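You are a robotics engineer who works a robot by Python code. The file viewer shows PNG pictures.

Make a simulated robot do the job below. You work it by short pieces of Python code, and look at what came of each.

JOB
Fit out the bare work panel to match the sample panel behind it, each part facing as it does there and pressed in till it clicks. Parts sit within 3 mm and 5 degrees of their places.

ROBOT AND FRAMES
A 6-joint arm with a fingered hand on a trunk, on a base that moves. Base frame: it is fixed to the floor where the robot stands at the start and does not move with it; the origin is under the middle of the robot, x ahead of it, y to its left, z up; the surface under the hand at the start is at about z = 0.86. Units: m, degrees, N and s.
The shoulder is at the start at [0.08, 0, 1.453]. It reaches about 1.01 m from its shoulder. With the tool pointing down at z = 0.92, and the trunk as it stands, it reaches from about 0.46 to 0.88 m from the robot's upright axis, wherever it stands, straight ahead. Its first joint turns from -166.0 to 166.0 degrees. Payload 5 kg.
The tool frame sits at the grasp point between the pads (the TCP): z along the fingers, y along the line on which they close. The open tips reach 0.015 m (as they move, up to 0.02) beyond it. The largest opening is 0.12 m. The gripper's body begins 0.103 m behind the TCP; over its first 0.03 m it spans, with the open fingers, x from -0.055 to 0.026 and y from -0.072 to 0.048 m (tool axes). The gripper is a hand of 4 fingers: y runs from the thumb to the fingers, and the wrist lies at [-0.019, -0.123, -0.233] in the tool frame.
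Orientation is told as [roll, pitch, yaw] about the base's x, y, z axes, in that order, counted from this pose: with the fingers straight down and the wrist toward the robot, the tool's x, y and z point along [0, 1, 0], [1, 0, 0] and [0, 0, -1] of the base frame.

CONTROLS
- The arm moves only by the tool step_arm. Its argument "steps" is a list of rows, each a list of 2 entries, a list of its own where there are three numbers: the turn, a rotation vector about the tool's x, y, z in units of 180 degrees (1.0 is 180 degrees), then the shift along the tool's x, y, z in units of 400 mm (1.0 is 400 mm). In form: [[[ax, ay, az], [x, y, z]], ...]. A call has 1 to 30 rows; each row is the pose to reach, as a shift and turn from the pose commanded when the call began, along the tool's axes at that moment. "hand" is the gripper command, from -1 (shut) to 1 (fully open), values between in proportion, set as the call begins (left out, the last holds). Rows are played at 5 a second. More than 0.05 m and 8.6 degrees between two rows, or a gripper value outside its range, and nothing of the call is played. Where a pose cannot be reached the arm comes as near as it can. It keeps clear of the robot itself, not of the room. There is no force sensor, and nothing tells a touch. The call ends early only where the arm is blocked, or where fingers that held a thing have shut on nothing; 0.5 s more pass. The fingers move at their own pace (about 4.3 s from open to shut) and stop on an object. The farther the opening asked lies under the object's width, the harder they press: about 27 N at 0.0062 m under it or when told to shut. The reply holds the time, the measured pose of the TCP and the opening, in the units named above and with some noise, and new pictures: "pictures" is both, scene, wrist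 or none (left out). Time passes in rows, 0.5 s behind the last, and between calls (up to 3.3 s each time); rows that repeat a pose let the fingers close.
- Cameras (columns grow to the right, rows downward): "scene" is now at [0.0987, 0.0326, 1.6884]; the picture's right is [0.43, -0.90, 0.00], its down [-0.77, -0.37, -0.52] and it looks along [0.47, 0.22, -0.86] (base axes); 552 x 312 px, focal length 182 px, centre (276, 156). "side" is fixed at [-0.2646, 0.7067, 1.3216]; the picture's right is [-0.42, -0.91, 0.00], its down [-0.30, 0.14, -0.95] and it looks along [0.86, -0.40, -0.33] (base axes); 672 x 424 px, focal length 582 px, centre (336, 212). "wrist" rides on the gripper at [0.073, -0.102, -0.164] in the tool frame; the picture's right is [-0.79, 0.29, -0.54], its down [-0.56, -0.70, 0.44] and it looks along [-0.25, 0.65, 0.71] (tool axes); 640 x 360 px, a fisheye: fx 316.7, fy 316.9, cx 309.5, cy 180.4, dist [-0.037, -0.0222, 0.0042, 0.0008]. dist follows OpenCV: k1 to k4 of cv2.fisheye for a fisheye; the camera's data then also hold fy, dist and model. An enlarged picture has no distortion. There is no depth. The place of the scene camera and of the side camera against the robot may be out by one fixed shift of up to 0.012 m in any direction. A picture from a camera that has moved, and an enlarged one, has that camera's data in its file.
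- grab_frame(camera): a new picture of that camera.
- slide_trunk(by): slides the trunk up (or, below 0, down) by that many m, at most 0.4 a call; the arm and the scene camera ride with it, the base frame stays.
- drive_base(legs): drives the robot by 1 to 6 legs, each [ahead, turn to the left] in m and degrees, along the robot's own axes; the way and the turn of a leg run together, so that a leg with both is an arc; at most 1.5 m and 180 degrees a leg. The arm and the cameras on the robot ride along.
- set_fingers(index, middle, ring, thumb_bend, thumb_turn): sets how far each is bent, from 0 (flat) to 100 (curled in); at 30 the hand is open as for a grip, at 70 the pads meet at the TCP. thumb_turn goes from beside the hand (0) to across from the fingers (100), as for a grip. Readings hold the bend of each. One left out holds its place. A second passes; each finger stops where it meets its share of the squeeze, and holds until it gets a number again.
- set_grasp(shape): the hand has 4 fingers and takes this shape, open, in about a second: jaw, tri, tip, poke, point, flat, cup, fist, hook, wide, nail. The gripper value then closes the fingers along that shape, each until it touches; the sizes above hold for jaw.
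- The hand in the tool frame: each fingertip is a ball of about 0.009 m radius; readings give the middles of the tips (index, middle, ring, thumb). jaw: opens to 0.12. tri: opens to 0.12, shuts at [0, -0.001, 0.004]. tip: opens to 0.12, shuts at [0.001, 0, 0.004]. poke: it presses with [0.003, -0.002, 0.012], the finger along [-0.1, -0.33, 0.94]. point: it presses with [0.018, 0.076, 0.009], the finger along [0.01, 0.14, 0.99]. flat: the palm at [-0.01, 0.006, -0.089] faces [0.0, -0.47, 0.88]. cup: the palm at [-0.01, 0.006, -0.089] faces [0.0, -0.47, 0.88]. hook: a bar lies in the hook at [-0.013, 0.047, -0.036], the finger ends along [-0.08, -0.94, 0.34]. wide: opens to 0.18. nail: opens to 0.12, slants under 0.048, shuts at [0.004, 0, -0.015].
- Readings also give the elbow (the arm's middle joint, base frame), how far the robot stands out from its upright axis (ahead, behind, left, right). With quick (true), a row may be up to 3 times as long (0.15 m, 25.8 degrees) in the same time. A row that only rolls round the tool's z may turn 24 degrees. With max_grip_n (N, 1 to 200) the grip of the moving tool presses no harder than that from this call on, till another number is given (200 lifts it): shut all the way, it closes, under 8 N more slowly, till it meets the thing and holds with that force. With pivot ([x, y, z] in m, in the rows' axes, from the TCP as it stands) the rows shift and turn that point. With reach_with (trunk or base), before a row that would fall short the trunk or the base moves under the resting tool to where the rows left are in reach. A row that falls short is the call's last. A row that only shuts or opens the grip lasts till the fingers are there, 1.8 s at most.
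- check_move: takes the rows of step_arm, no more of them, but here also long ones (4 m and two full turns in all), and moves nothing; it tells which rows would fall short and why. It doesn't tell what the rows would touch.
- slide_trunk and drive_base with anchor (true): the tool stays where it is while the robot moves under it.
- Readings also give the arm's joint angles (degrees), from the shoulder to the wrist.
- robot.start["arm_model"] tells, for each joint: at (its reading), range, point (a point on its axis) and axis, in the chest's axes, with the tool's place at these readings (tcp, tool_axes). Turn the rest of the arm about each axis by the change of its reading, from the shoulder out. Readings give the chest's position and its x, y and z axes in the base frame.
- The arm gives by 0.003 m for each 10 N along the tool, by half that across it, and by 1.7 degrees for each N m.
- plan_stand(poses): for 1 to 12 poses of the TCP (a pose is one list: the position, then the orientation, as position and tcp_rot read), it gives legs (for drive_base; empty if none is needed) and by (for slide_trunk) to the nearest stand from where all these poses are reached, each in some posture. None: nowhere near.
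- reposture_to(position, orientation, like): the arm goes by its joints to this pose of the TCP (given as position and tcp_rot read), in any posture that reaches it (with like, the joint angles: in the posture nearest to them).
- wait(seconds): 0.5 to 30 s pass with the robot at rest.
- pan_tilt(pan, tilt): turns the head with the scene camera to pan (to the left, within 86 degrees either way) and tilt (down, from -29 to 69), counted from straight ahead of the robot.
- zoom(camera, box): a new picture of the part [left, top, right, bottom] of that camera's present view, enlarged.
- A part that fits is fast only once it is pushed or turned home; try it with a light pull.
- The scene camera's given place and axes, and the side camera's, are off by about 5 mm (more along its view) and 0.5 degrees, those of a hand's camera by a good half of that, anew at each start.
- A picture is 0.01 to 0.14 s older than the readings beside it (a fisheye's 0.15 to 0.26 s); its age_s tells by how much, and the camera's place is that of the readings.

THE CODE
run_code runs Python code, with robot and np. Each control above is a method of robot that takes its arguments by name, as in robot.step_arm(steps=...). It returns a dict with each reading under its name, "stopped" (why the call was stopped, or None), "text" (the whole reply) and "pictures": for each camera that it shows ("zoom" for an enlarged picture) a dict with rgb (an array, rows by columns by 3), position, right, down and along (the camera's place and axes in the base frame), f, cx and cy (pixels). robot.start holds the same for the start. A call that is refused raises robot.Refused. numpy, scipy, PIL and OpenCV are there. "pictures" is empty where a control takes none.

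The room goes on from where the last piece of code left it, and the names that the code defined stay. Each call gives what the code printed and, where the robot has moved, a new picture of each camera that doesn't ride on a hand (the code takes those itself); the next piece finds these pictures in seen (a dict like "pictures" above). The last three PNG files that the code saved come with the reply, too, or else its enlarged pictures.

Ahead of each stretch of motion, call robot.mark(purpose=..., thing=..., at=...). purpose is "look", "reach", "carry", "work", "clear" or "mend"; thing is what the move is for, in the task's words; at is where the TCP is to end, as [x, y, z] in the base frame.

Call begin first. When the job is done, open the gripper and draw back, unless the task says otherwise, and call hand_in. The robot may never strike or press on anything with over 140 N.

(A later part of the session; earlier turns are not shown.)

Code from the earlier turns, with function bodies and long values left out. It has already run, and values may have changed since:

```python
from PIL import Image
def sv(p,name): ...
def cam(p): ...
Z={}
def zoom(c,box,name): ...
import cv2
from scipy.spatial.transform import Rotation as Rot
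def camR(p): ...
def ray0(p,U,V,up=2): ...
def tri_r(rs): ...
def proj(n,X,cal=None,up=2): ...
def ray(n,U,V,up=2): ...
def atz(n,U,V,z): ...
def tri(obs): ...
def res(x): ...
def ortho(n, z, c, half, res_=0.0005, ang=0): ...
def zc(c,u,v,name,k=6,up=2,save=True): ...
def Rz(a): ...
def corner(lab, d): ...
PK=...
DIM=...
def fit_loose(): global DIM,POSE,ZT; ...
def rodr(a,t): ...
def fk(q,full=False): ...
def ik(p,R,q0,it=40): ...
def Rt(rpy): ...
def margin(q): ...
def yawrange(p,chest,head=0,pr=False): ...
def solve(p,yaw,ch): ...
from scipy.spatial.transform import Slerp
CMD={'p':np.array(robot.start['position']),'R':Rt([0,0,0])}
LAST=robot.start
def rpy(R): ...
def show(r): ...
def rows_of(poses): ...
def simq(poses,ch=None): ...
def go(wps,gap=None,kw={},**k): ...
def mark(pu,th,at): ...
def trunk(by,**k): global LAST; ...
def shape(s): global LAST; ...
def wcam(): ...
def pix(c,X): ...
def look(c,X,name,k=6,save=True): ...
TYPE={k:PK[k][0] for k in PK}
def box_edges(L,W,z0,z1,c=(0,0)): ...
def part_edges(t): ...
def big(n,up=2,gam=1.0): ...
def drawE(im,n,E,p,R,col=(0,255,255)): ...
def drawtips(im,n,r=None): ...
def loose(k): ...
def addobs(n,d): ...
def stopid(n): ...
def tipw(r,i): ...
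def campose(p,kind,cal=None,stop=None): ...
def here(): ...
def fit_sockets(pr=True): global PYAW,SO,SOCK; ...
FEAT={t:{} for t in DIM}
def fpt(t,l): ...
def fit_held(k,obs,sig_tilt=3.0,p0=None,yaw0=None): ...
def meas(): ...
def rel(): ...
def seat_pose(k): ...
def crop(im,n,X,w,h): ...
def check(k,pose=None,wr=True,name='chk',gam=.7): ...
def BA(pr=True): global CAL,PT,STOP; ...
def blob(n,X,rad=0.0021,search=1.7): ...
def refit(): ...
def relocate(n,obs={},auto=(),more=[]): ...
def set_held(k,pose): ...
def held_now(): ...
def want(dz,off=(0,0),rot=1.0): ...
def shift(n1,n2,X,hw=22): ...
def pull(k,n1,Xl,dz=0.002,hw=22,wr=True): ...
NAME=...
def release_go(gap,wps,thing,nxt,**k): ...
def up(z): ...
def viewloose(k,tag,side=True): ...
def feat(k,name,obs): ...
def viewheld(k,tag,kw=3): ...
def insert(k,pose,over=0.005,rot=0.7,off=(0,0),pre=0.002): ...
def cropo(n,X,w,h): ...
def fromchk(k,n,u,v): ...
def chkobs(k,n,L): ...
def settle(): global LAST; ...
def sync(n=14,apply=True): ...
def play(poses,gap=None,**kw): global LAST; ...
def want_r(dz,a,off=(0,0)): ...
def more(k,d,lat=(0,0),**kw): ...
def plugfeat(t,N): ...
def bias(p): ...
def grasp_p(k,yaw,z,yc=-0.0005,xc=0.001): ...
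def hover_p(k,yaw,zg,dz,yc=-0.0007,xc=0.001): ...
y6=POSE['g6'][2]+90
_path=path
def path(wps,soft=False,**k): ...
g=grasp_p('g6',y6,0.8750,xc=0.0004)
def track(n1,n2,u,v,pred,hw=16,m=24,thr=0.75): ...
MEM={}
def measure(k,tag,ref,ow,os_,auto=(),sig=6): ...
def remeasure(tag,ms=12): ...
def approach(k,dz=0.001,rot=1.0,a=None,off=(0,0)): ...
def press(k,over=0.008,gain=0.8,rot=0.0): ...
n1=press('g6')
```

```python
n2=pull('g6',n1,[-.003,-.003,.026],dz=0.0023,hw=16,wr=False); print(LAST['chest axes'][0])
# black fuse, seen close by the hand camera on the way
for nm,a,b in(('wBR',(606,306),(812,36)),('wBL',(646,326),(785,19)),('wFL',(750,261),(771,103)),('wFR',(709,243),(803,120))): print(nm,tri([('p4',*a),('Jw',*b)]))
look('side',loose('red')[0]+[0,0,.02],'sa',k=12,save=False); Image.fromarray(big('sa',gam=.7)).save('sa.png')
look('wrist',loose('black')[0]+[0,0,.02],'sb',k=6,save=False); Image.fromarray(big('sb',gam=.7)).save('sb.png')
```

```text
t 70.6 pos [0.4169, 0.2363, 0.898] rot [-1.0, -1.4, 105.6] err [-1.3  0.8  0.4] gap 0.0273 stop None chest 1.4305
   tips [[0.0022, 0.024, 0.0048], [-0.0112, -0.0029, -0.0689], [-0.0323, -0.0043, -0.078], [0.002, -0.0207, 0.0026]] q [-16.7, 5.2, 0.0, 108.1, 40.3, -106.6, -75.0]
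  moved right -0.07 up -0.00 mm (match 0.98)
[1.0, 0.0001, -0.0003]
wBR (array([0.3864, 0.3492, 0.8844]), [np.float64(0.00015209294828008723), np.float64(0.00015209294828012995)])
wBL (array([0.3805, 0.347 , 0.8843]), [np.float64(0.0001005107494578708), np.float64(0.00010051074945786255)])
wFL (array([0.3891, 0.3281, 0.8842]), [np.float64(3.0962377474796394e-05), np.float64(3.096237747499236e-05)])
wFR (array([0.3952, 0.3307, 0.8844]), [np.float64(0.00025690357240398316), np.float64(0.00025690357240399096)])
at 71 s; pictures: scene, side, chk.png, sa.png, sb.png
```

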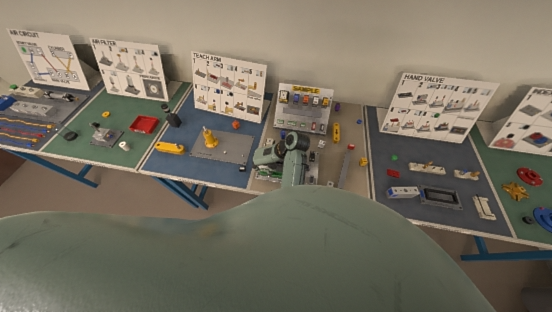

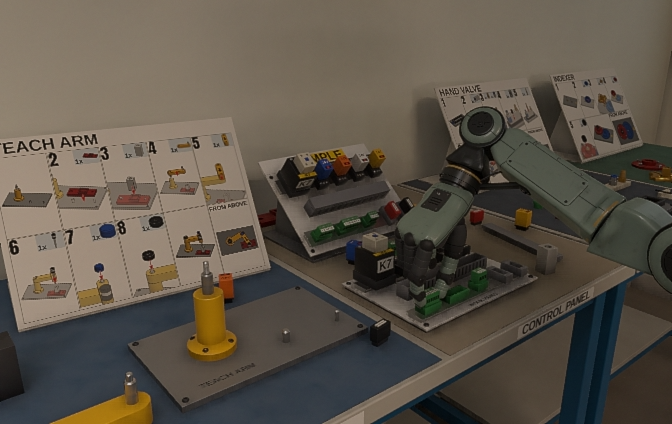

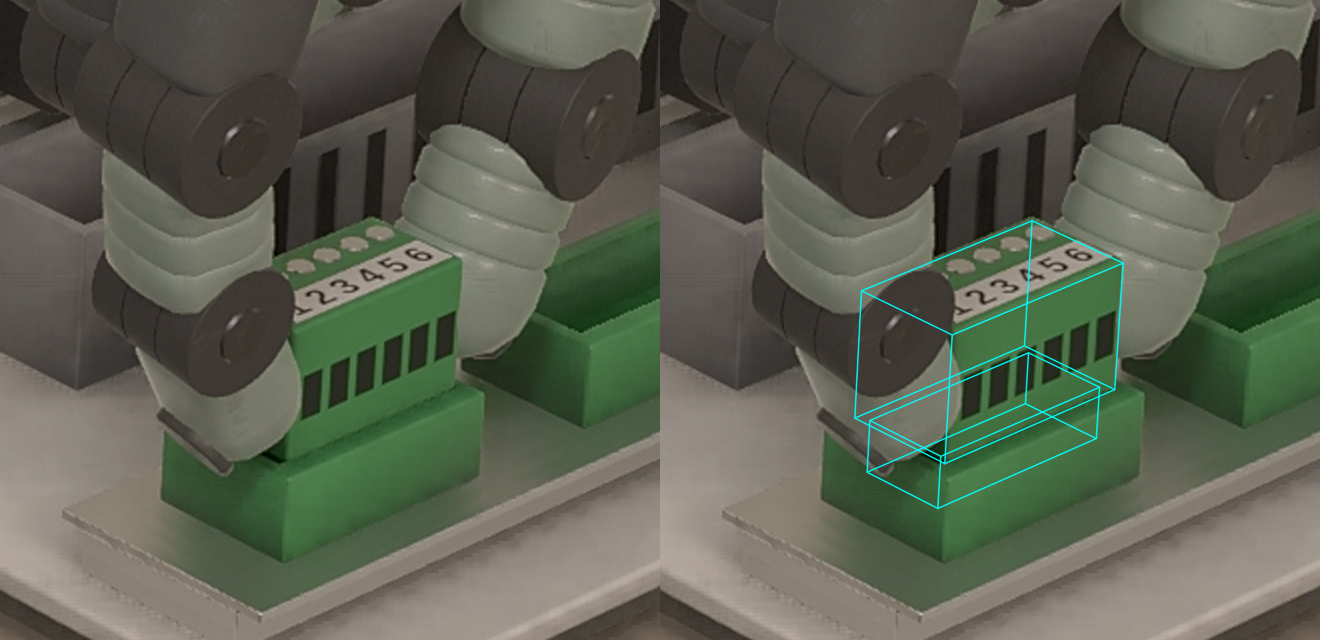

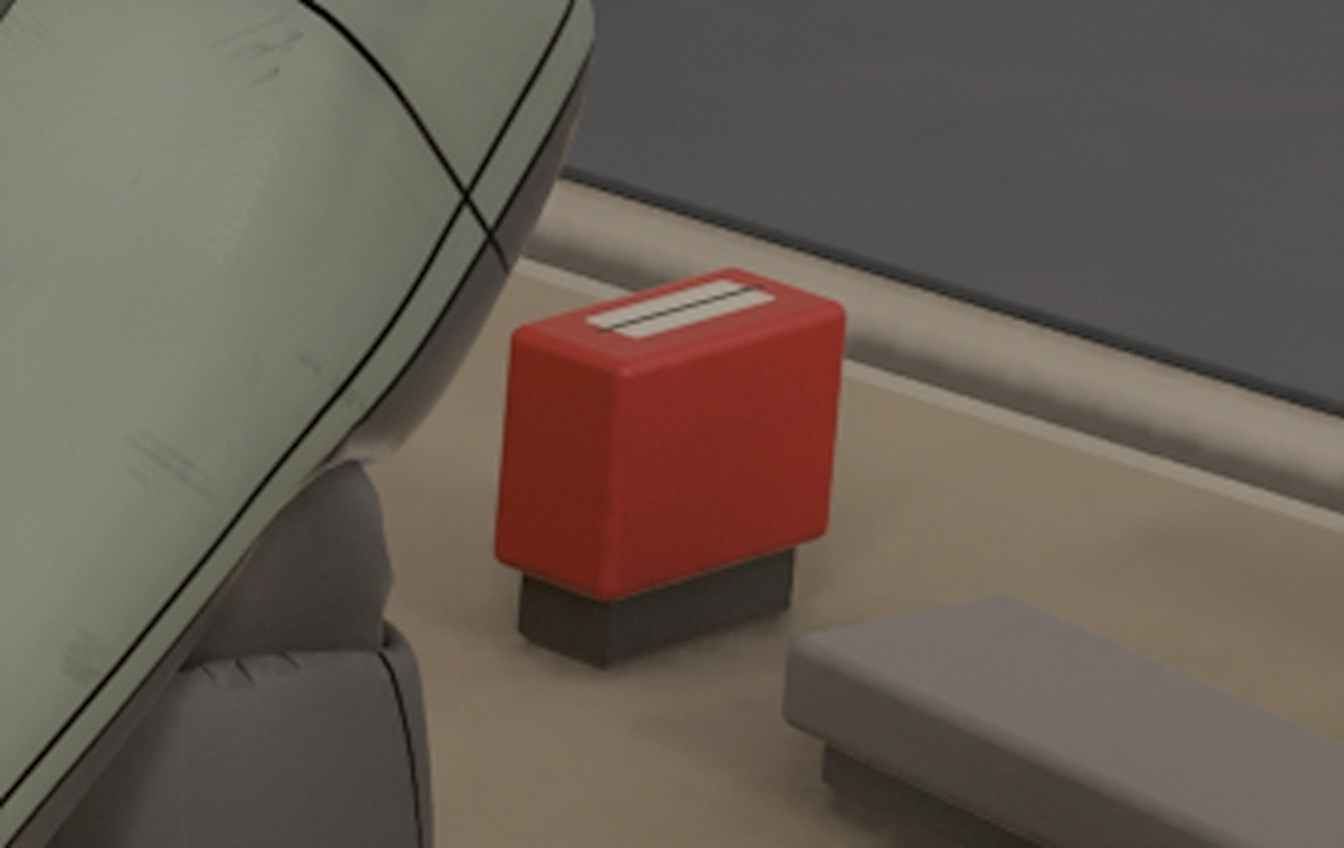

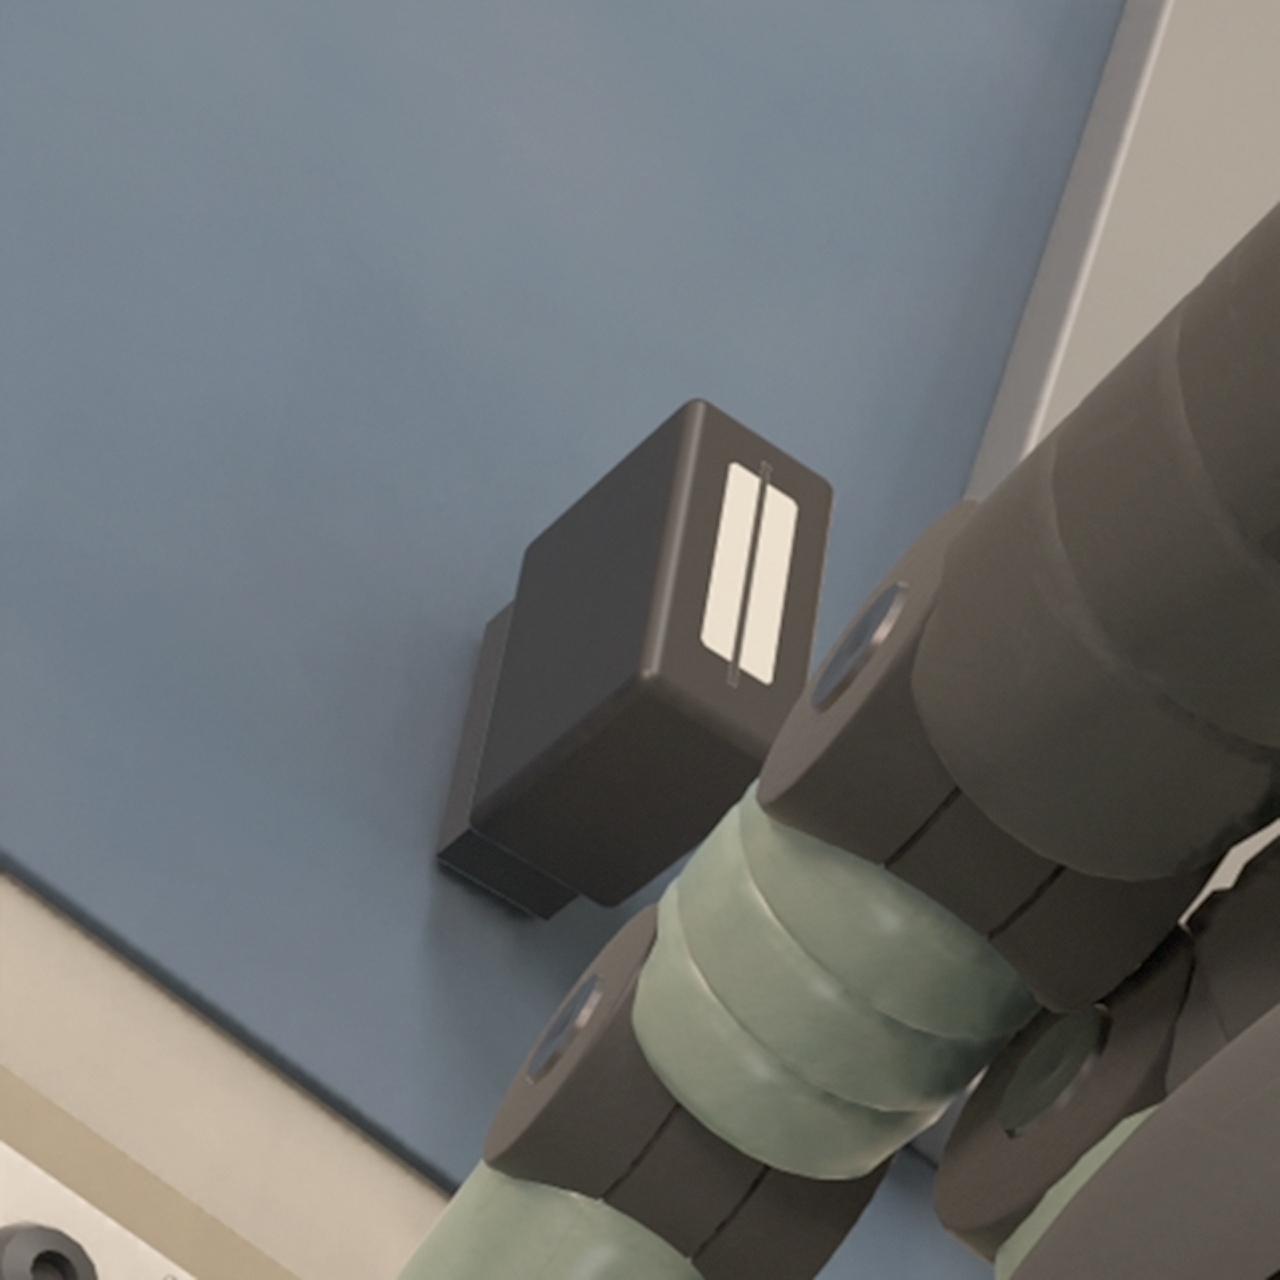

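```python
DIM['fuse']=np.array([31.3,13.7,31.0,25.9,11.1,7.7])/1000
FEAT['fuse']={'w'+a+b:np.array([sx*10.35,sy*3.25,31.55])/1000 for a,sx in(('B',1),('F',-1)) for b,sy in(('L',1),('R',-1))}
pb=fit_held('black',[('p4','wBR',606,306),('p4','wBL',646,326),('p4','wFL',750,261),('p4','wFR',709,243),('Jw','wBR',812,36),('Jw','wBL',785,19),('Jw','wFL',771,103),('Jw','wFR',803,120),('Jw','fFL',669,186),('Jw','fFR',716,211)]+[o for o in PK['black'][2] if o[0]=='p4'],sig_tilt=0.3,p0=loose('black')[0],yaw0=POSE['black'][2])
def setpose(k,p): POSE[k]=np.r_[p[0][:2],np.degrees(np.arctan2(p[1][1,0],p[1][0,0]))]; print(k,POSE[k])
setpose('black',pb)
yb=POSE['black'][2]; g=grasp_p('black',yb,0.878,xc=0.0012,yc=0)
release_go(0.046,[up(0.925),(np.r_[g[:2],.925],yb),(np.r_[g[:2],.908],yb)],'g6','black',blend=0.014,v=0.03,soft=True)
viewloose('black','L')
```

```text
black foot vs socket (back,left,up) mm [ 0.19  0.01 -0.06] rot [-0.06 -0.13  0.7 ] sd [0.14 0.12 0.09 0.23 0.24 0.29]
   res [-1  1  2  0  2  0  0  0  1  0  0  0 -2  0 -4 -1 -4  1 -3  1 -1 -4  1 -3 -1 -4 -1 -3 -2  2  1  1 -2 -3 -1  1  0  1  0  0]
black [  0.3877   0.3387 113.9703]
t 72.1 pos [0.4177, 0.2341, 0.8984] rot [-1.1, -1.3, 105.7] err [-0.5 -1.4  0.8] gap 0.0486 stop None chest 1.4307
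   tips [[-0.0001, 0.0332, 0.0041], [-0.0115, -0.0041, -0.0565], [-0.0327, -0.0079, -0.0656], [-0.0002, -0.0344, 0.0031]] q [-16.7, 5.3, 0.0, 108.2, 40.4, -106.7, -75.0]
t 74.0 pos [0.3889, 0.3401, 0.9075] rot [-0.1, 0.2, 114.1] err [ 0.3  0.6 -0.5] gap 0.0483 stop None chest 1.4307
   tips [[0.0001, 0.0328, 0.0041], [-0.0115, -0.0041, -0.0565], [-0.0327, -0.0079, -0.0656], [-0.0004, -0.0325, 0.0028]] q [-32.1, 11.3, 0.0, 102.7, 37.8, -104.4, -69.1]
at 74 s; pictures: scene, side, v.png
```

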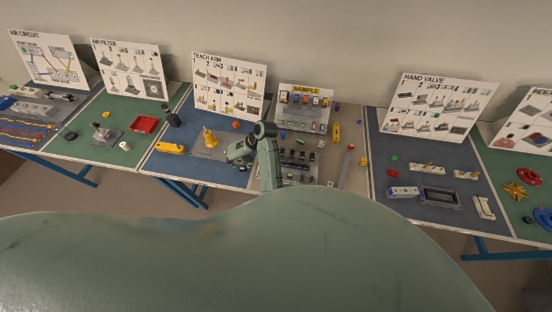

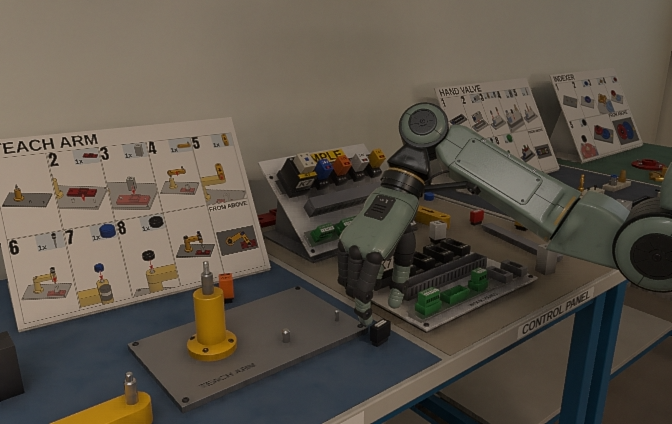

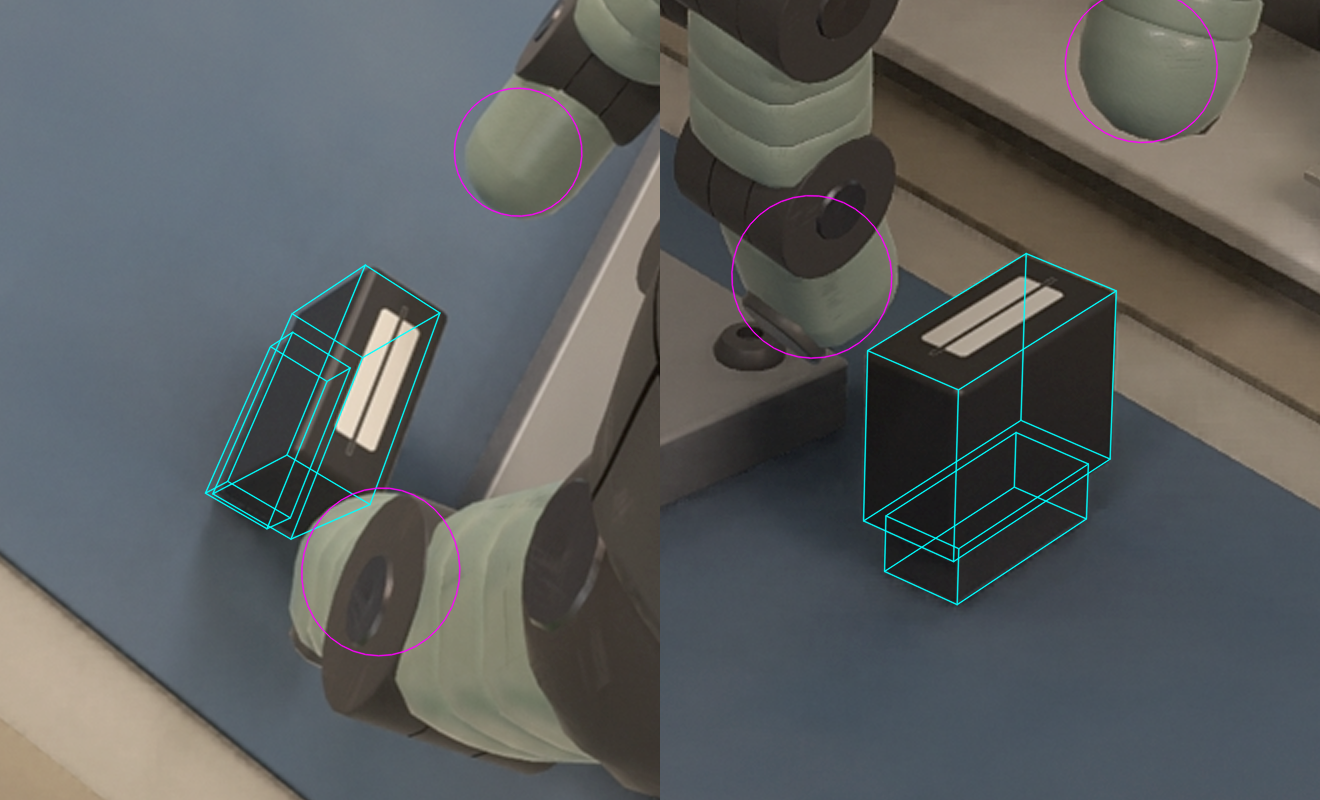

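```python
g=grasp_p('black',yb,0.879,xc=0.0012,yc=0); mark('reach',NAME['black'],g)
go([(g,yb)],v=0.018); play(here(),gap=0)
if 0.02<LAST['finger_gap']<0.035:
    h=hover_p('black',PYAW,0.879,0.007,yc=0.0005); mark('carry',NAME['black'],h)
    go([up(0.948),(np.r_[h[:2],0.948],PYAW),(h,PYAW)],blend=0.03,soft=True)
    settle(); viewheld('black','M')
```

```text
t 75.2 pos [0.3888, 0.3398, 0.8781] rot [-0.1, 0.1, 114.0] err [ 0.2  0.3 -1. ] gap 0.0483 stop None chest 1.4307
   tips [[0.0001, 0.0328, 0.0041], [-0.0115, -0.0041, -0.0565], [-0.0327, -0.0079, -0.0656], [-0.0004, -0.0325, 0.0028]] q [-32.1, 10.1, 0.0, 99.2, 37.2, -100.6, -72.0]
t 77.1 pos [0.3889, 0.3398, 0.8785] rot [-0.1, 0.1, 114.0] err [ 0.3  0.3 -0.6] gap 0.0255 stop None chest 1.4307
   tips [[0.0006, 0.0217, 0.0052], [-0.011, -0.004, -0.0646], [-0.0327, -0.0078, -0.073], [-0.001, -0.0226, 0.003]] q [-32.1, 10.1, 0.0, 99.3, 37.2, -100.6, -72.0]
t 81.1 pos [0.4718, 0.0197, 0.9181] rot [-0.1, 0.0, 14.4] err [-1.2  0.1  0.8] gap 0.0253 stop None chest 1.4307
   tips [[0.0022, 0.021, 0.0054], [-0.0102, -0.0033, -0.0697], [-0.0329, -0.0047, -0.0785], [0.0013, -0.0234, 0.0031]] q [6.1, -10.7, 0.0, 129.1, 12.2, -83.3, -18.1]
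t 81.6 pos [0.4719, 0.0197, 0.9183] rot [-0.1, 0.0, 14.4] err [-1.1  0.1  1. ] gap 0.0253 stop None chest 1.4307
   tips [[0.0022, 0.021, 0.0054], [-0.0102, -0.0033, -0.0697], [-0.0329, -0.0047, -0.0785], [0.0013, -0.0234, 0.0031]] q [6.1, -10.7, 0.0, 129.1, 12.2, -83.3, -18.1]
at 82 s; pictures: scene, side, Mw.png, Ms.png
```

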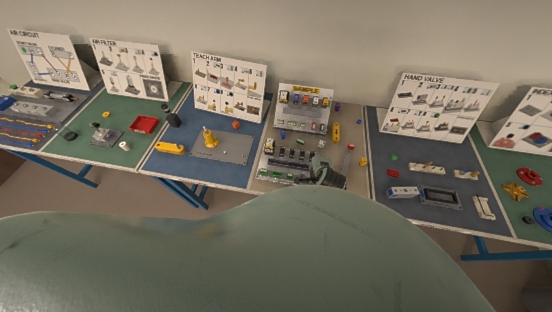

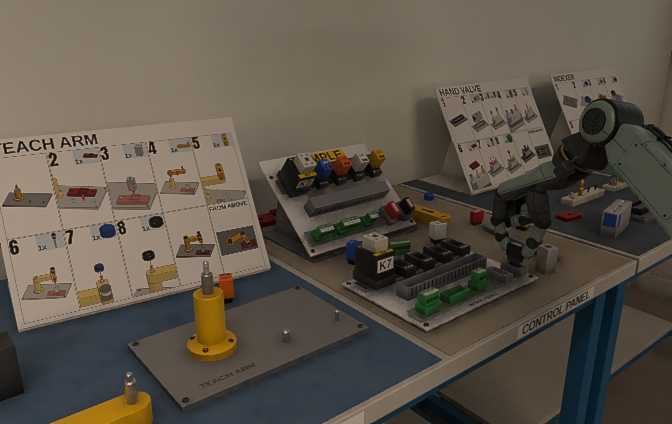

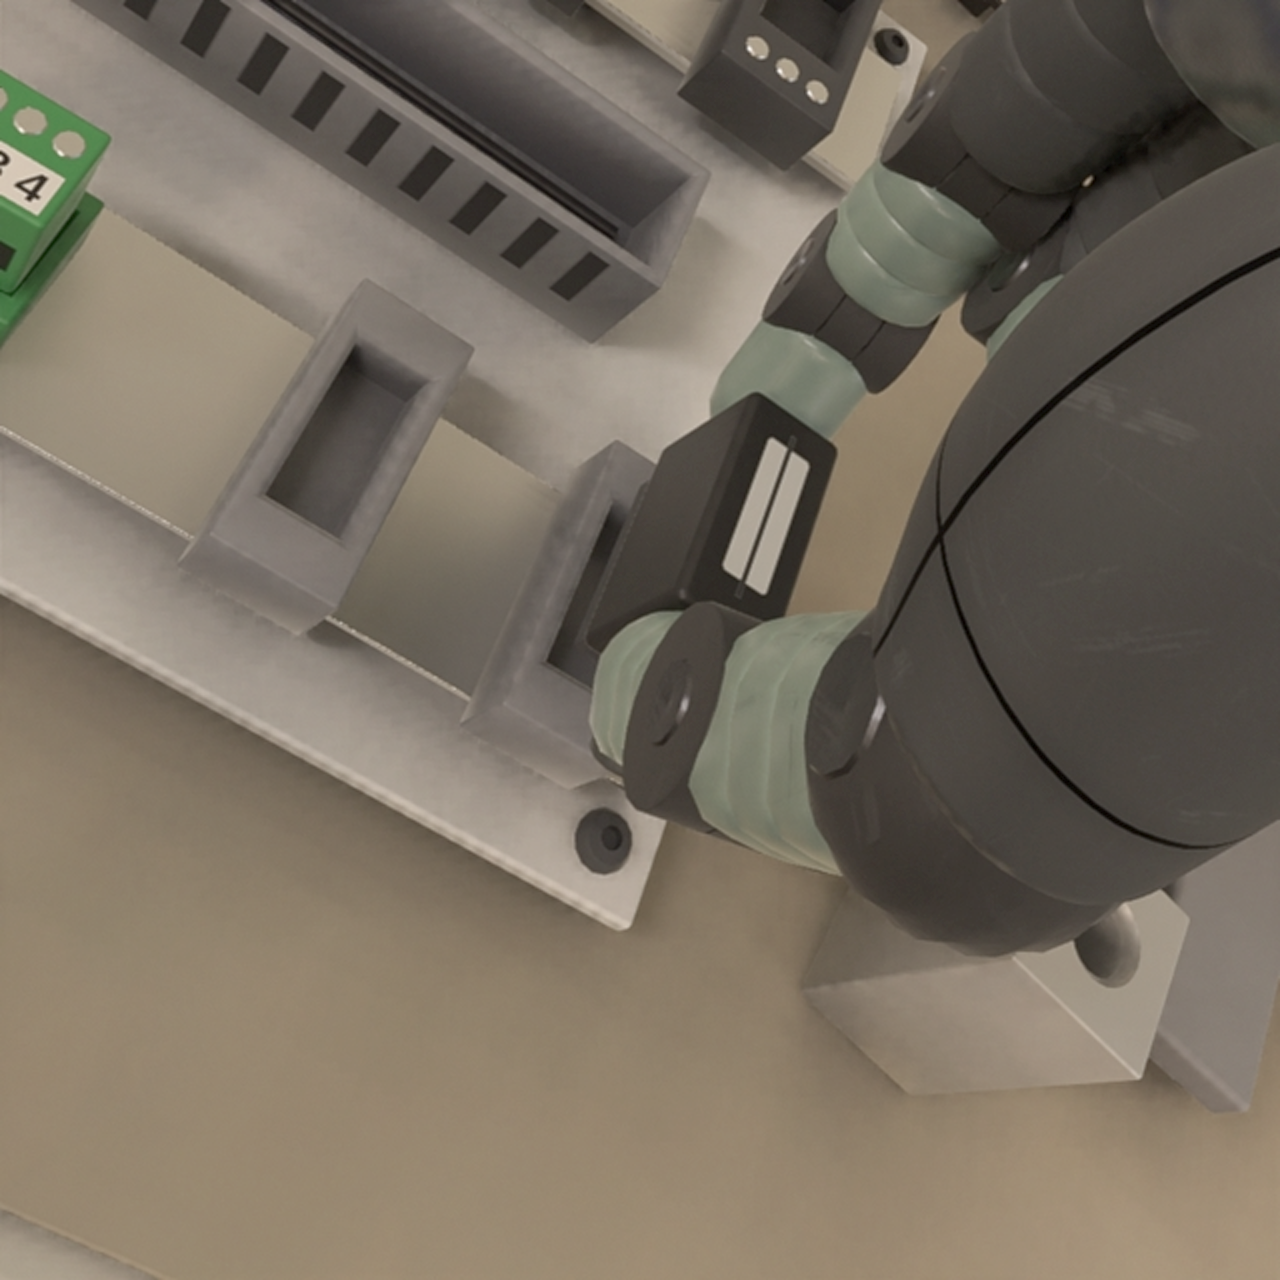

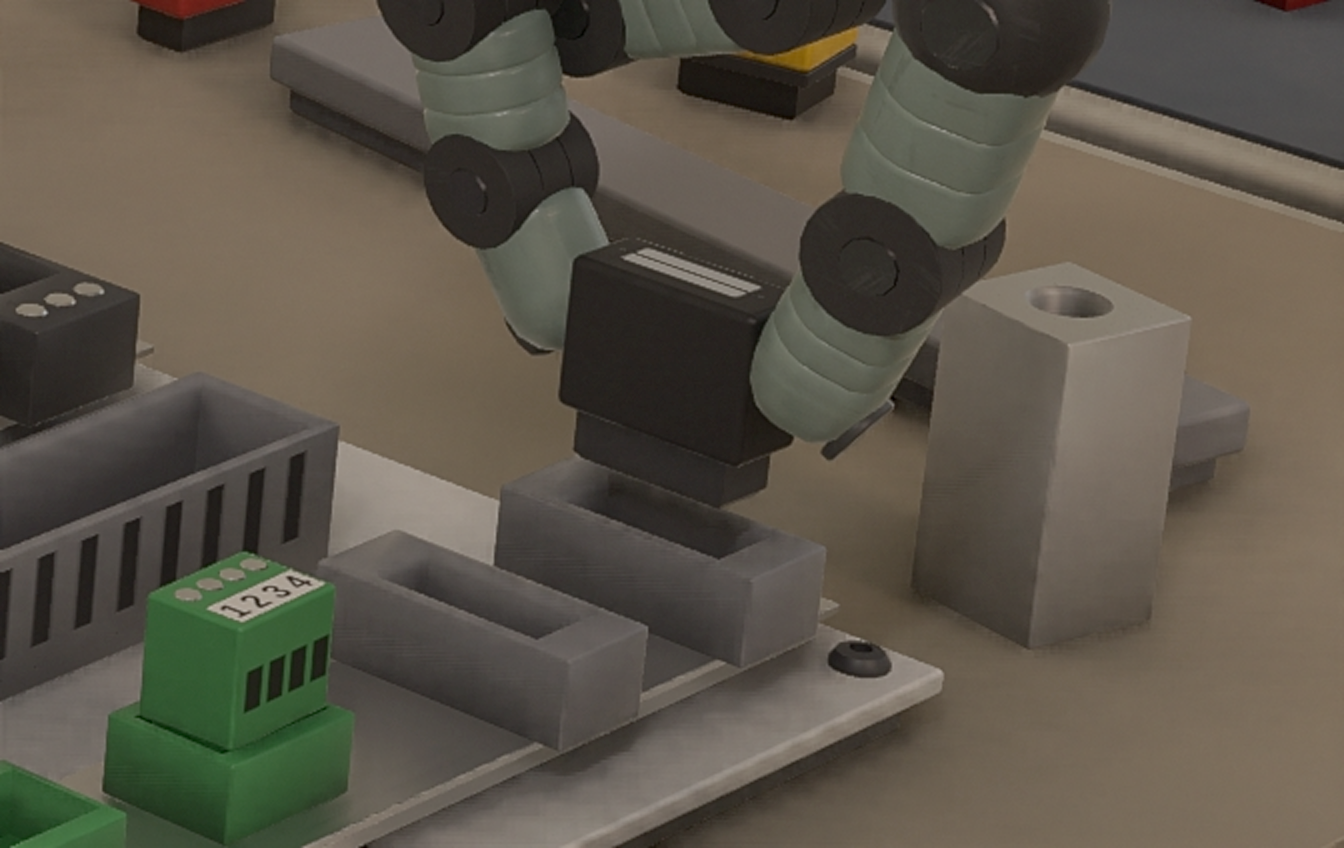

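```python
X,e=tri([('Ms',254,564),('Js',1289,121)]) if 0 else (None,None)
PT['g4d4']=seat_pose('g4')[0]+Rz(PYAW)@FEAT['g4']['d4']; print(proj('Ms',PT['g4d4']))
measure('black','M',{'s4f':(787,69),'FR':(611,837),'BR':(897,41),'_coverBR':(711,175),'_coverFR':(659,290),'g4d4':(68,144)},
 {'wBL':(772,435),'wBR':(811,462),'wFR':(765,597),'wFL':(721,567),'tBL':(757,389),'tBR':(840,447)},
 {'wBL':(620,258),'wBR':(648,247),'wFR':(763,288),'wFL':(736,299),'fFL':(719,507),'fBL':(574,455),'fFR':(766,486),'tBL':(574,257),'bBL':(558,400),'bFL':(736,468)})
print(tri([('Mw',68,144),('Ms',254,564)]),PT['g4d4'])
for k,L in(('red',[(357,339),(431,381),(345,545),(260,494),(365,279),(474,349),(333,611)]),('black',[(613,500),(543,663),(618,439)])):
    for uv in L: print(k,Rz(PYAW).T@(atz('Mw',*uv,SOCK[k][2])-SOCK[k])*1000)
for k,a,b in(('red',(365,279),(319,561)),('red',(474,349),(396,529)),('red',(333,611),(648,625)),('black',(618,439),(501,486))):
    X,e=tri([('Mw',*a),('Ms',*b)]); print(k,Rz(PYAW).T@(X-SOCK[k])*1000,e[0]*1000)
print('cover near corner',tri([('Mw',1249,1108),('Ms',1250,405)]),'block',tri([('Mw',1141,1078),('Ms',1190,318)]))
```

```text
[[255.6812 568.4787]]
reloc Mw ['s4f', 'FR', 'BR', '_coverBR', '_coverFR', 'g4d4'] [-0.27 -0.56  2.82] [ 0.8 -1.2 -0.3 -0.1 -4.8  1.7  0.5 -1.6  1.9 -1.9  0.   1.1]
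black foot vs socket (back,left,up) mm [-0.8   0.39  7.5 ] rot [ 0.87  0.73 -1.79] sd [0.23 0.36 0.14 0.59 0.36 0.39]
   res [ 0 -2  0 -1 -2  0  0  1  3 -1  1 -1 -1  0 -2  1  1  1  1  0  1  1  0 -2  1  5  0 -1  1  2  0 -1]
(array([0.4539, 0.1119, 0.9012]), [np.float64(0.0002011133753025162), np.float64(0.00020111337530252443)]) [0.4539 0.1117 0.9006]
red [12.3126  6.1907  0.    ]
red [12.9656 -5.6935  0.    ]
red [-14.3362  -6.0567   0.    ]
red [-14.2617   6.6726   0.    ]
red [21.1992  9.5519  0.    ]
red [21.2414 -8.975   0.    ]
red [-22.6765  -8.7224   0.    ]
black [12.6719  5.9165  0.    ]
black [-14.2024   6.1485   0.    ]
black [21.8913  8.9016  0.    ]
red [21.5381  9.5959 -0.1451] 0.2182976694273347
red [21.7204 -8.9747 -0.3075] 0.2518219892468219
red [-22.5081  -8.5602   0.296 ] 0.2954448523493578
black [22.2039  8.7937 -0.3726] 0.06595703392952132
cover near corner (array([ 0.4999, -0.1243,  0.8661]), [np.float64(0.00015144544276888167), np.float64(0.00015144544276877834)]) block (array([ 0.4662, -0.0729,  0.9027]), [np.float64(3.838297240725992e-05), np.float64(3.838297240717669e-05)])
at 82 s; pictures: none, as the robot has not moved
```

```python
SOCK['red']=SOCK['red']+Rz(PYAW)@[-.0004,.0003,0]; SOCK['black']=SOCK['black']+Rz(PYAW)@[-.0003,-.0003,0]
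MEM['ref'].pop('BR'); PT['BR']=atz('Mw',897,41,PT['FR'][2]); PT['g4d4']=tri([('Mw',68,144),('Ms',254,564)])[0]
def ok_(k,pose,lim=0.0011,la=1.6):
    e=Rz(PYAW).T@(pose[0]-SOCK[k]); a=Rot.from_matrix(Rz(PYAW).T@pose[1]).as_rotvec(degrees=True)
    return np.abs(e[:2]).max()<lim and np.abs(a).max()<la
approach('black',rot=0.9); gp=remeasure('M2')
if ok_('black',gp): n1=press('black')
```

```text
to (array([0.4733, 0.0193, 0.9108]), array([-0.7926, -0.6414, 16.0301]))
t 82.5 pos [0.4726, 0.0184, 0.9102] rot [-0.6, -0.5, 15.8] err [-0.7 -0.9 -0.6] gap 0.0253 stop None chest 1.4307
   tips [[0.0022, 0.021, 0.0054], [-0.0102, -0.0033, -0.0697], [-0.0329, -0.0047, -0.0785], [0.0013, -0.0234, 0.0031]] q [6.5, -11.3, 0.0, 128.2, 13.1, -81.6, -20.2]
t 83.0 pos [0.4725, 0.0183, 0.9103] rot [-0.6, -0.6, 15.8] err [-0.8 -1.  -0.5] gap 0.0253 stop None chest 1.4307
   tips [[0.0022, 0.021, 0.0054], [-0.0102, -0.0033, -0.0697], [-0.0329, -0.0047, -0.0785], [0.0013, -0.0234, 0.0031]] q [6.5, -11.3, 0.0, 128.2, 13.1, -81.6, -20.2]
reloc M2w ['s4f', 'FR', '_coverBR', '_coverFR', 'g4d4'] [-0.8   1.06  3.03] [-0.3  0.4 -0.4 -0.7  0.4 -0.8  1.6 -0.8 -0.2  1.1]
['w:wBL', 'w:wBR', 'w:wFR', 'w:wFL', 'w:tBL', 'w:tBR', 's:wBL', 's:wBR', 's:wFR', 's:wFL', 's:tBL', 's:bBL']
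black foot vs socket (back,left,up) mm [ 0.16 -0.36  0.93] rot [-0.78  0.19  0.29] sd [0.27 0.49 0.16 0.86 0.42 0.45]
   res [-1  0  0  0 -2  1  0  3  2  0  0  0 -1 -1 -2  0  0  0  0 -1 -1 -1  1  1]
t 84.6 pos [0.4734, 0.0185, 0.9022] rot [-0.6, -0.9, 15.8] err [ 0.3 -1.1  8. ] gap 0.0258 stop None chest 1.4305
   tips [[0.0022, 0.021, 0.0054], [-0.0102, -0.0033, -0.0697], [-0.0329, -0.0047, -0.0785], [0.0013, -0.0233, 0.0033]] q [6.5, -11.8, 0.0, 126.9, 13.2, -79.4, -20.6]
[1.0, 0.0, 0.0013]
at 85 s; pictures: scene, side, chk.png
```

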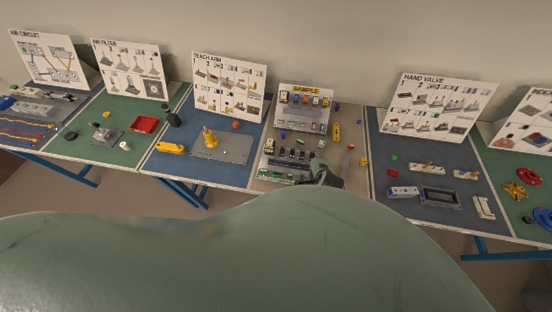

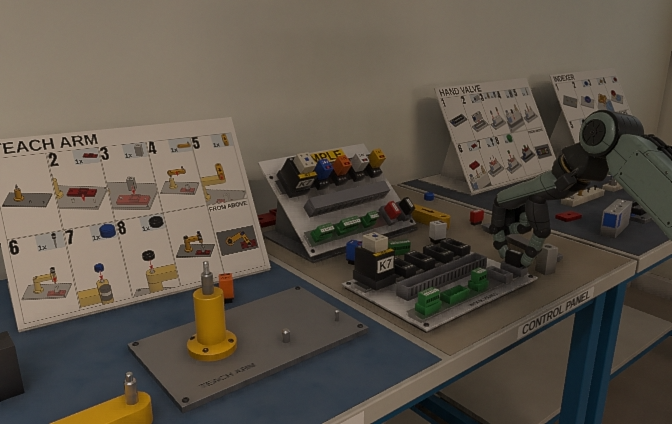

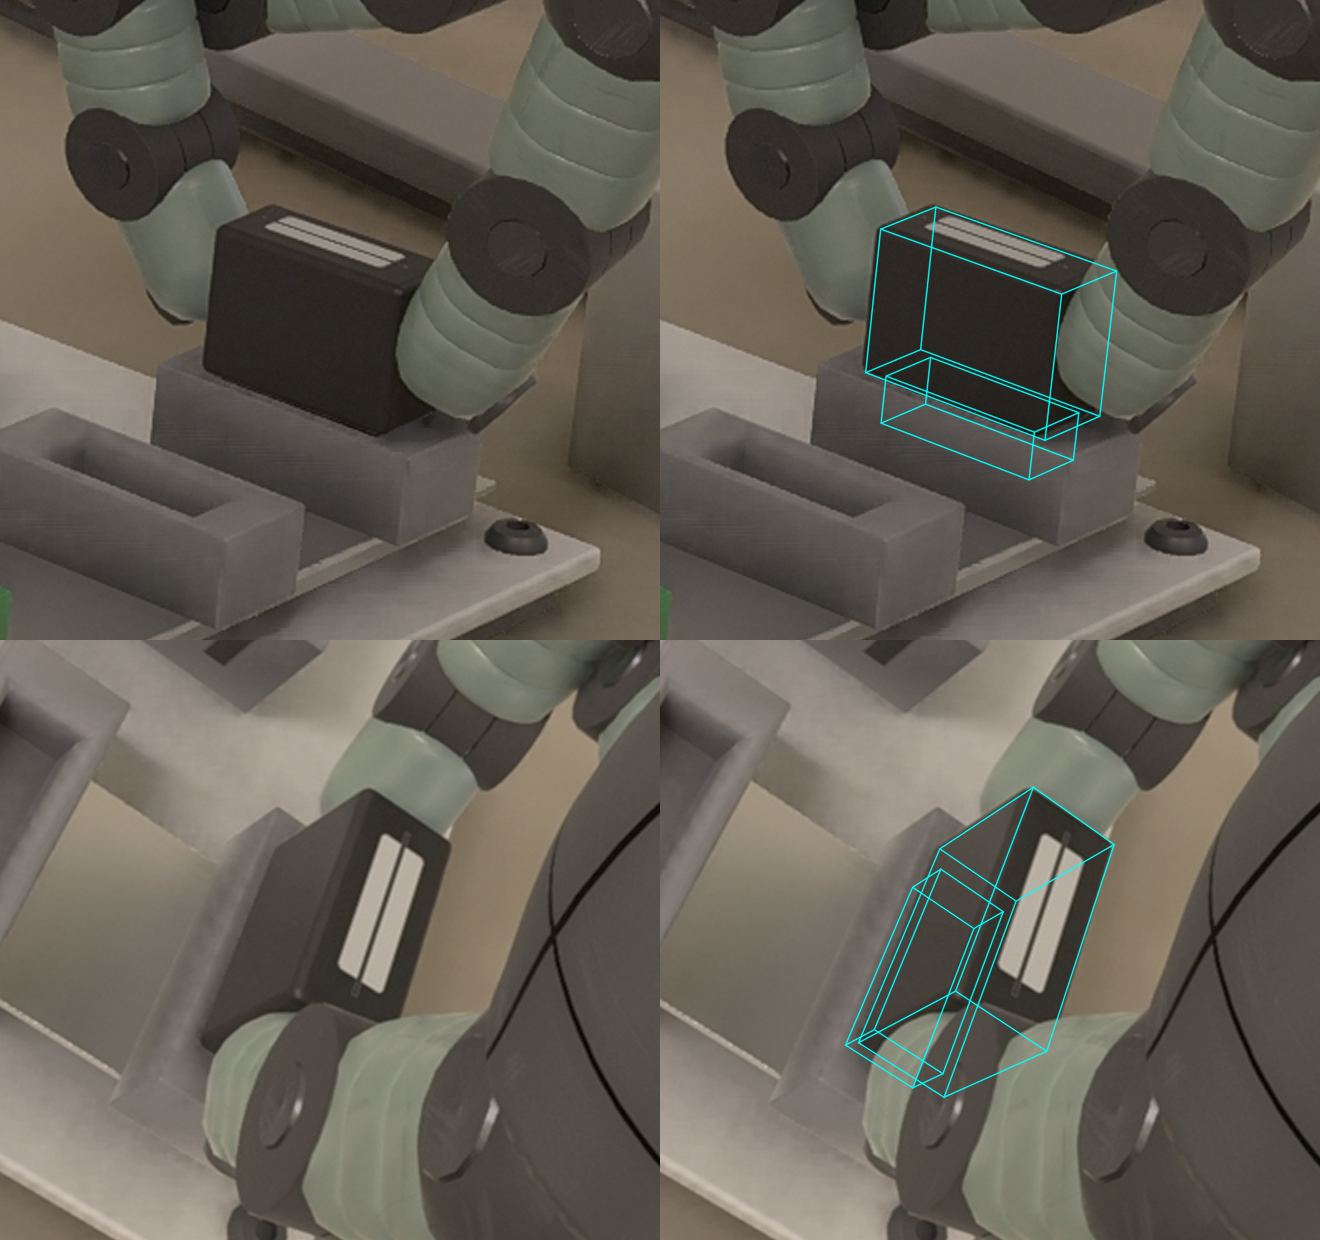

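```python
def shift(n1,n2,X,hw=22):
    u,v=(proj(n1,X,up=1)[0]).astype(int); a=Z[n1]['rgb'].astype('f4'); b=Z[n2]['rgb'].astype('f4')
    du=Z[n2]['cx']-Z[n1]['cx']; dv=Z[n2]['cy']-Z[n1]['cy']; u2,v2=int(round(u+du)),int(round(v+dv)); m=14
    T=cv2.resize(a[v-hw:v+hw,u-hw:u+hw],None,fx=4,fy=4,interpolation=cv2.INTER_CUBIC); S=cv2.resize(b[v2-hw-m:v2+hw+m,u2-hw-m:u2+hw+m],None,fx=4,fy=4,interpolation=cv2.INTER_CUBIC)
    r=cv2.matchTemplate(S,T,cv2.TM_CCOEFF_NORMED); _,mx,_,l=cv2.minMaxLoc(r); d=np.array(l)/4-m+[u2-u-du,v2-v-dv]
    s=np.linalg.norm(proj(n1,X+[0,0,.001],up=1)[0]-proj(n1,X,up=1)[0]); print('  moved right %.2f up %.2f mm (match %.2f)'%(d[0]/s,-d[1]/s,mx)); return -d[1]/s,mx
FINAL={}
def pull(k,n1,Xl,dz=0.0026,hw=16):
    p,R=held_now(); t=CMD['p']+[0,0,seat_pose(k)[0][2]+dz-p[2]]
    mark('work',NAME[k],t); go([(t,rpy(CMD['R']))],v=0.005,nmin=2); print('chest tilt',LAST['chest axes'][0])
    n2=check(k,wr=False); sp=seat_pose(k); u,mx=shift(n1+'s',n2+'s',sp[0]+sp[1]@np.array(Xl),hw); FINAL[k]=(n2,Xl)
    return abs(u)<0.2 and mx>0.85 and LAST['chest axes'][0][2]<0
for nm,a,b in(('led',(305,42),(961,690)),('rBL',(266,50),(936,681)),('rBR',(311,21),(983,680)),('rFR',(343,31),(986,700)),('rFL',(298,61),(939,702))): feat('blue',nm,[('w1',*a),('r2',*b)])
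if pull('black',n1,[0,0,.0315],hw=20):
    yy=POSE['yellow'][2]; g=grasp_p('yellow',yy,0.888,yc=0)
    release_go(0.044,[up(0.945),(np.r_[g[:2],.945],yy),(np.r_[g[:2],.922],yy)],'black','yellow',blend=0.02,soft=True)
    viewloose('yellow','N')
```

```text
led [-8.24 -0.02 43.44] [0.07 0.07]
rBL [-5.31  7.64 44.18] [0.1 0.1]
rBR [-5.57 -7.15 44.  ] [0.06 0.06]
rFR [-11.49  -7.4   43.36] [0.23 0.23]
rFL [-11.27   7.35  43.36] [0.29 0.29]
t 85.5 pos [0.4738, 0.0195, 0.9033] rot [-0.5, -0.4, 15.8] err [ 0.7 -0.1 -1.5] gap 0.0257 stop None chest 1.4297
   tips [[0.0022, 0.021, 0.0054], [-0.0102, -0.0033, -0.0697], [-0.0329, -0.0047, -0.0785], [0.0013, -0.0233, 0.0033]] q [6.4, -11.7, 0.0, 127.3, 13.1, -80.3, -20.4]
chest tilt [1.0, 0.0, -0.0006]
  moved right -0.95 up 0.32 mm (match 1.00)
at 86 s; pictures: scene, side, chk.png
```

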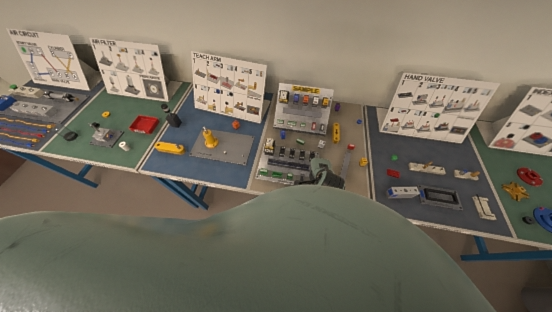

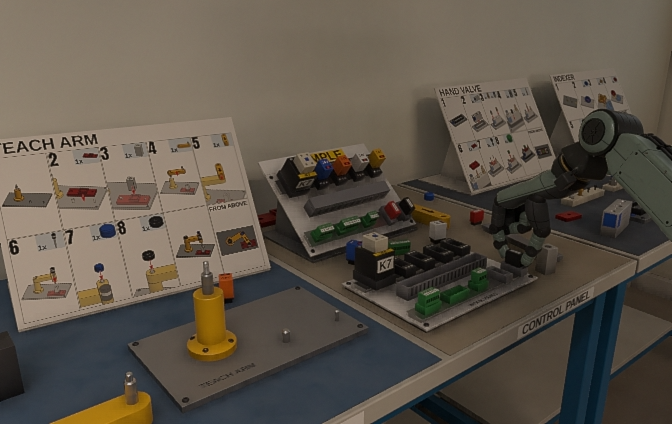

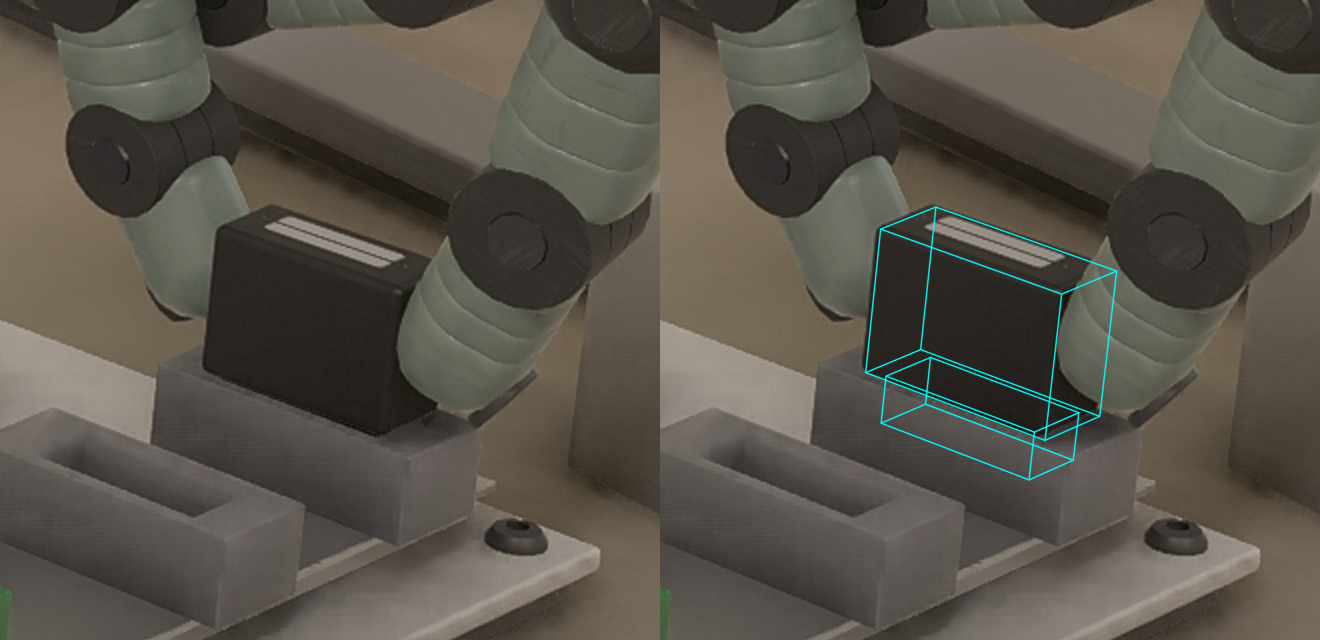

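```python
FEAT['relay']={k:np.array(v)/1000 for k,v in {'led':[-8.3,0,43.6],'rBL':[-5.3,7.4,43.6],'rBR':[-5.3,-7.4,43.6],'rFR':[-11.3,-7.4,43.6],'rFL':[-11.3,7.4,43.6]}.items()}
FINAL['black']=(FINAL['black'][0],[.008,0,.0315])
u,mx=shift(n1+'s',FINAL['black'][0]+'s',seat_pose('black')[0]+Rz(PYAW)@FINAL['black'][1],14)
if abs(u)<0.2:
    yy=POSE['yellow'][2]; g=grasp_p('yellow',yy,0.888,yc=0)
    release_go(0.044,[up(0.945),(np.r_[g[:2],.945],yy),(np.r_[g[:2],.922],yy)],'black','yellow',blend=0.02,soft=True)
    viewloose('yellow','N'); Image.fromarray(big('Nw',gam=.8)).save('Nw.png')
```

```text
moved right -0.08 up -0.00 mm (match 1.00)
t 87.0 pos [0.4733, 0.0194, 0.9046] rot [-0.4, -0.6, 15.9] err [ 0.2 -0.2 -0.2] gap 0.0457 stop None chest 1.432
   tips [[-0.0003, 0.0317, 0.0046], [-0.0112, -0.0042, -0.0569], [-0.0328, -0.0088, -0.0657], [0.0005, -0.0321, 0.003]] q [6.5, -11.7, 0.0, 127.5, 13.1, -80.5, -20.4]
t 89.6 pos [0.6725, -0.1754, 0.9223] rot [0.0, 0.2, 23.1] err [0.6 0.6 0.3] gap 0.0451 stop None chest 1.432
   tips [[-0.0005, 0.031, 0.0055], [-0.011, -0.0045, -0.0559], [-0.0327, -0.0085, -0.066], [0.0005, -0.0321, 0.003]] q [26.4, 25.6, 0.0, 83.8, 27.3, -84.2, -46.2]
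at 90 s; pictures: scene, side, v.png, Nw.png
```

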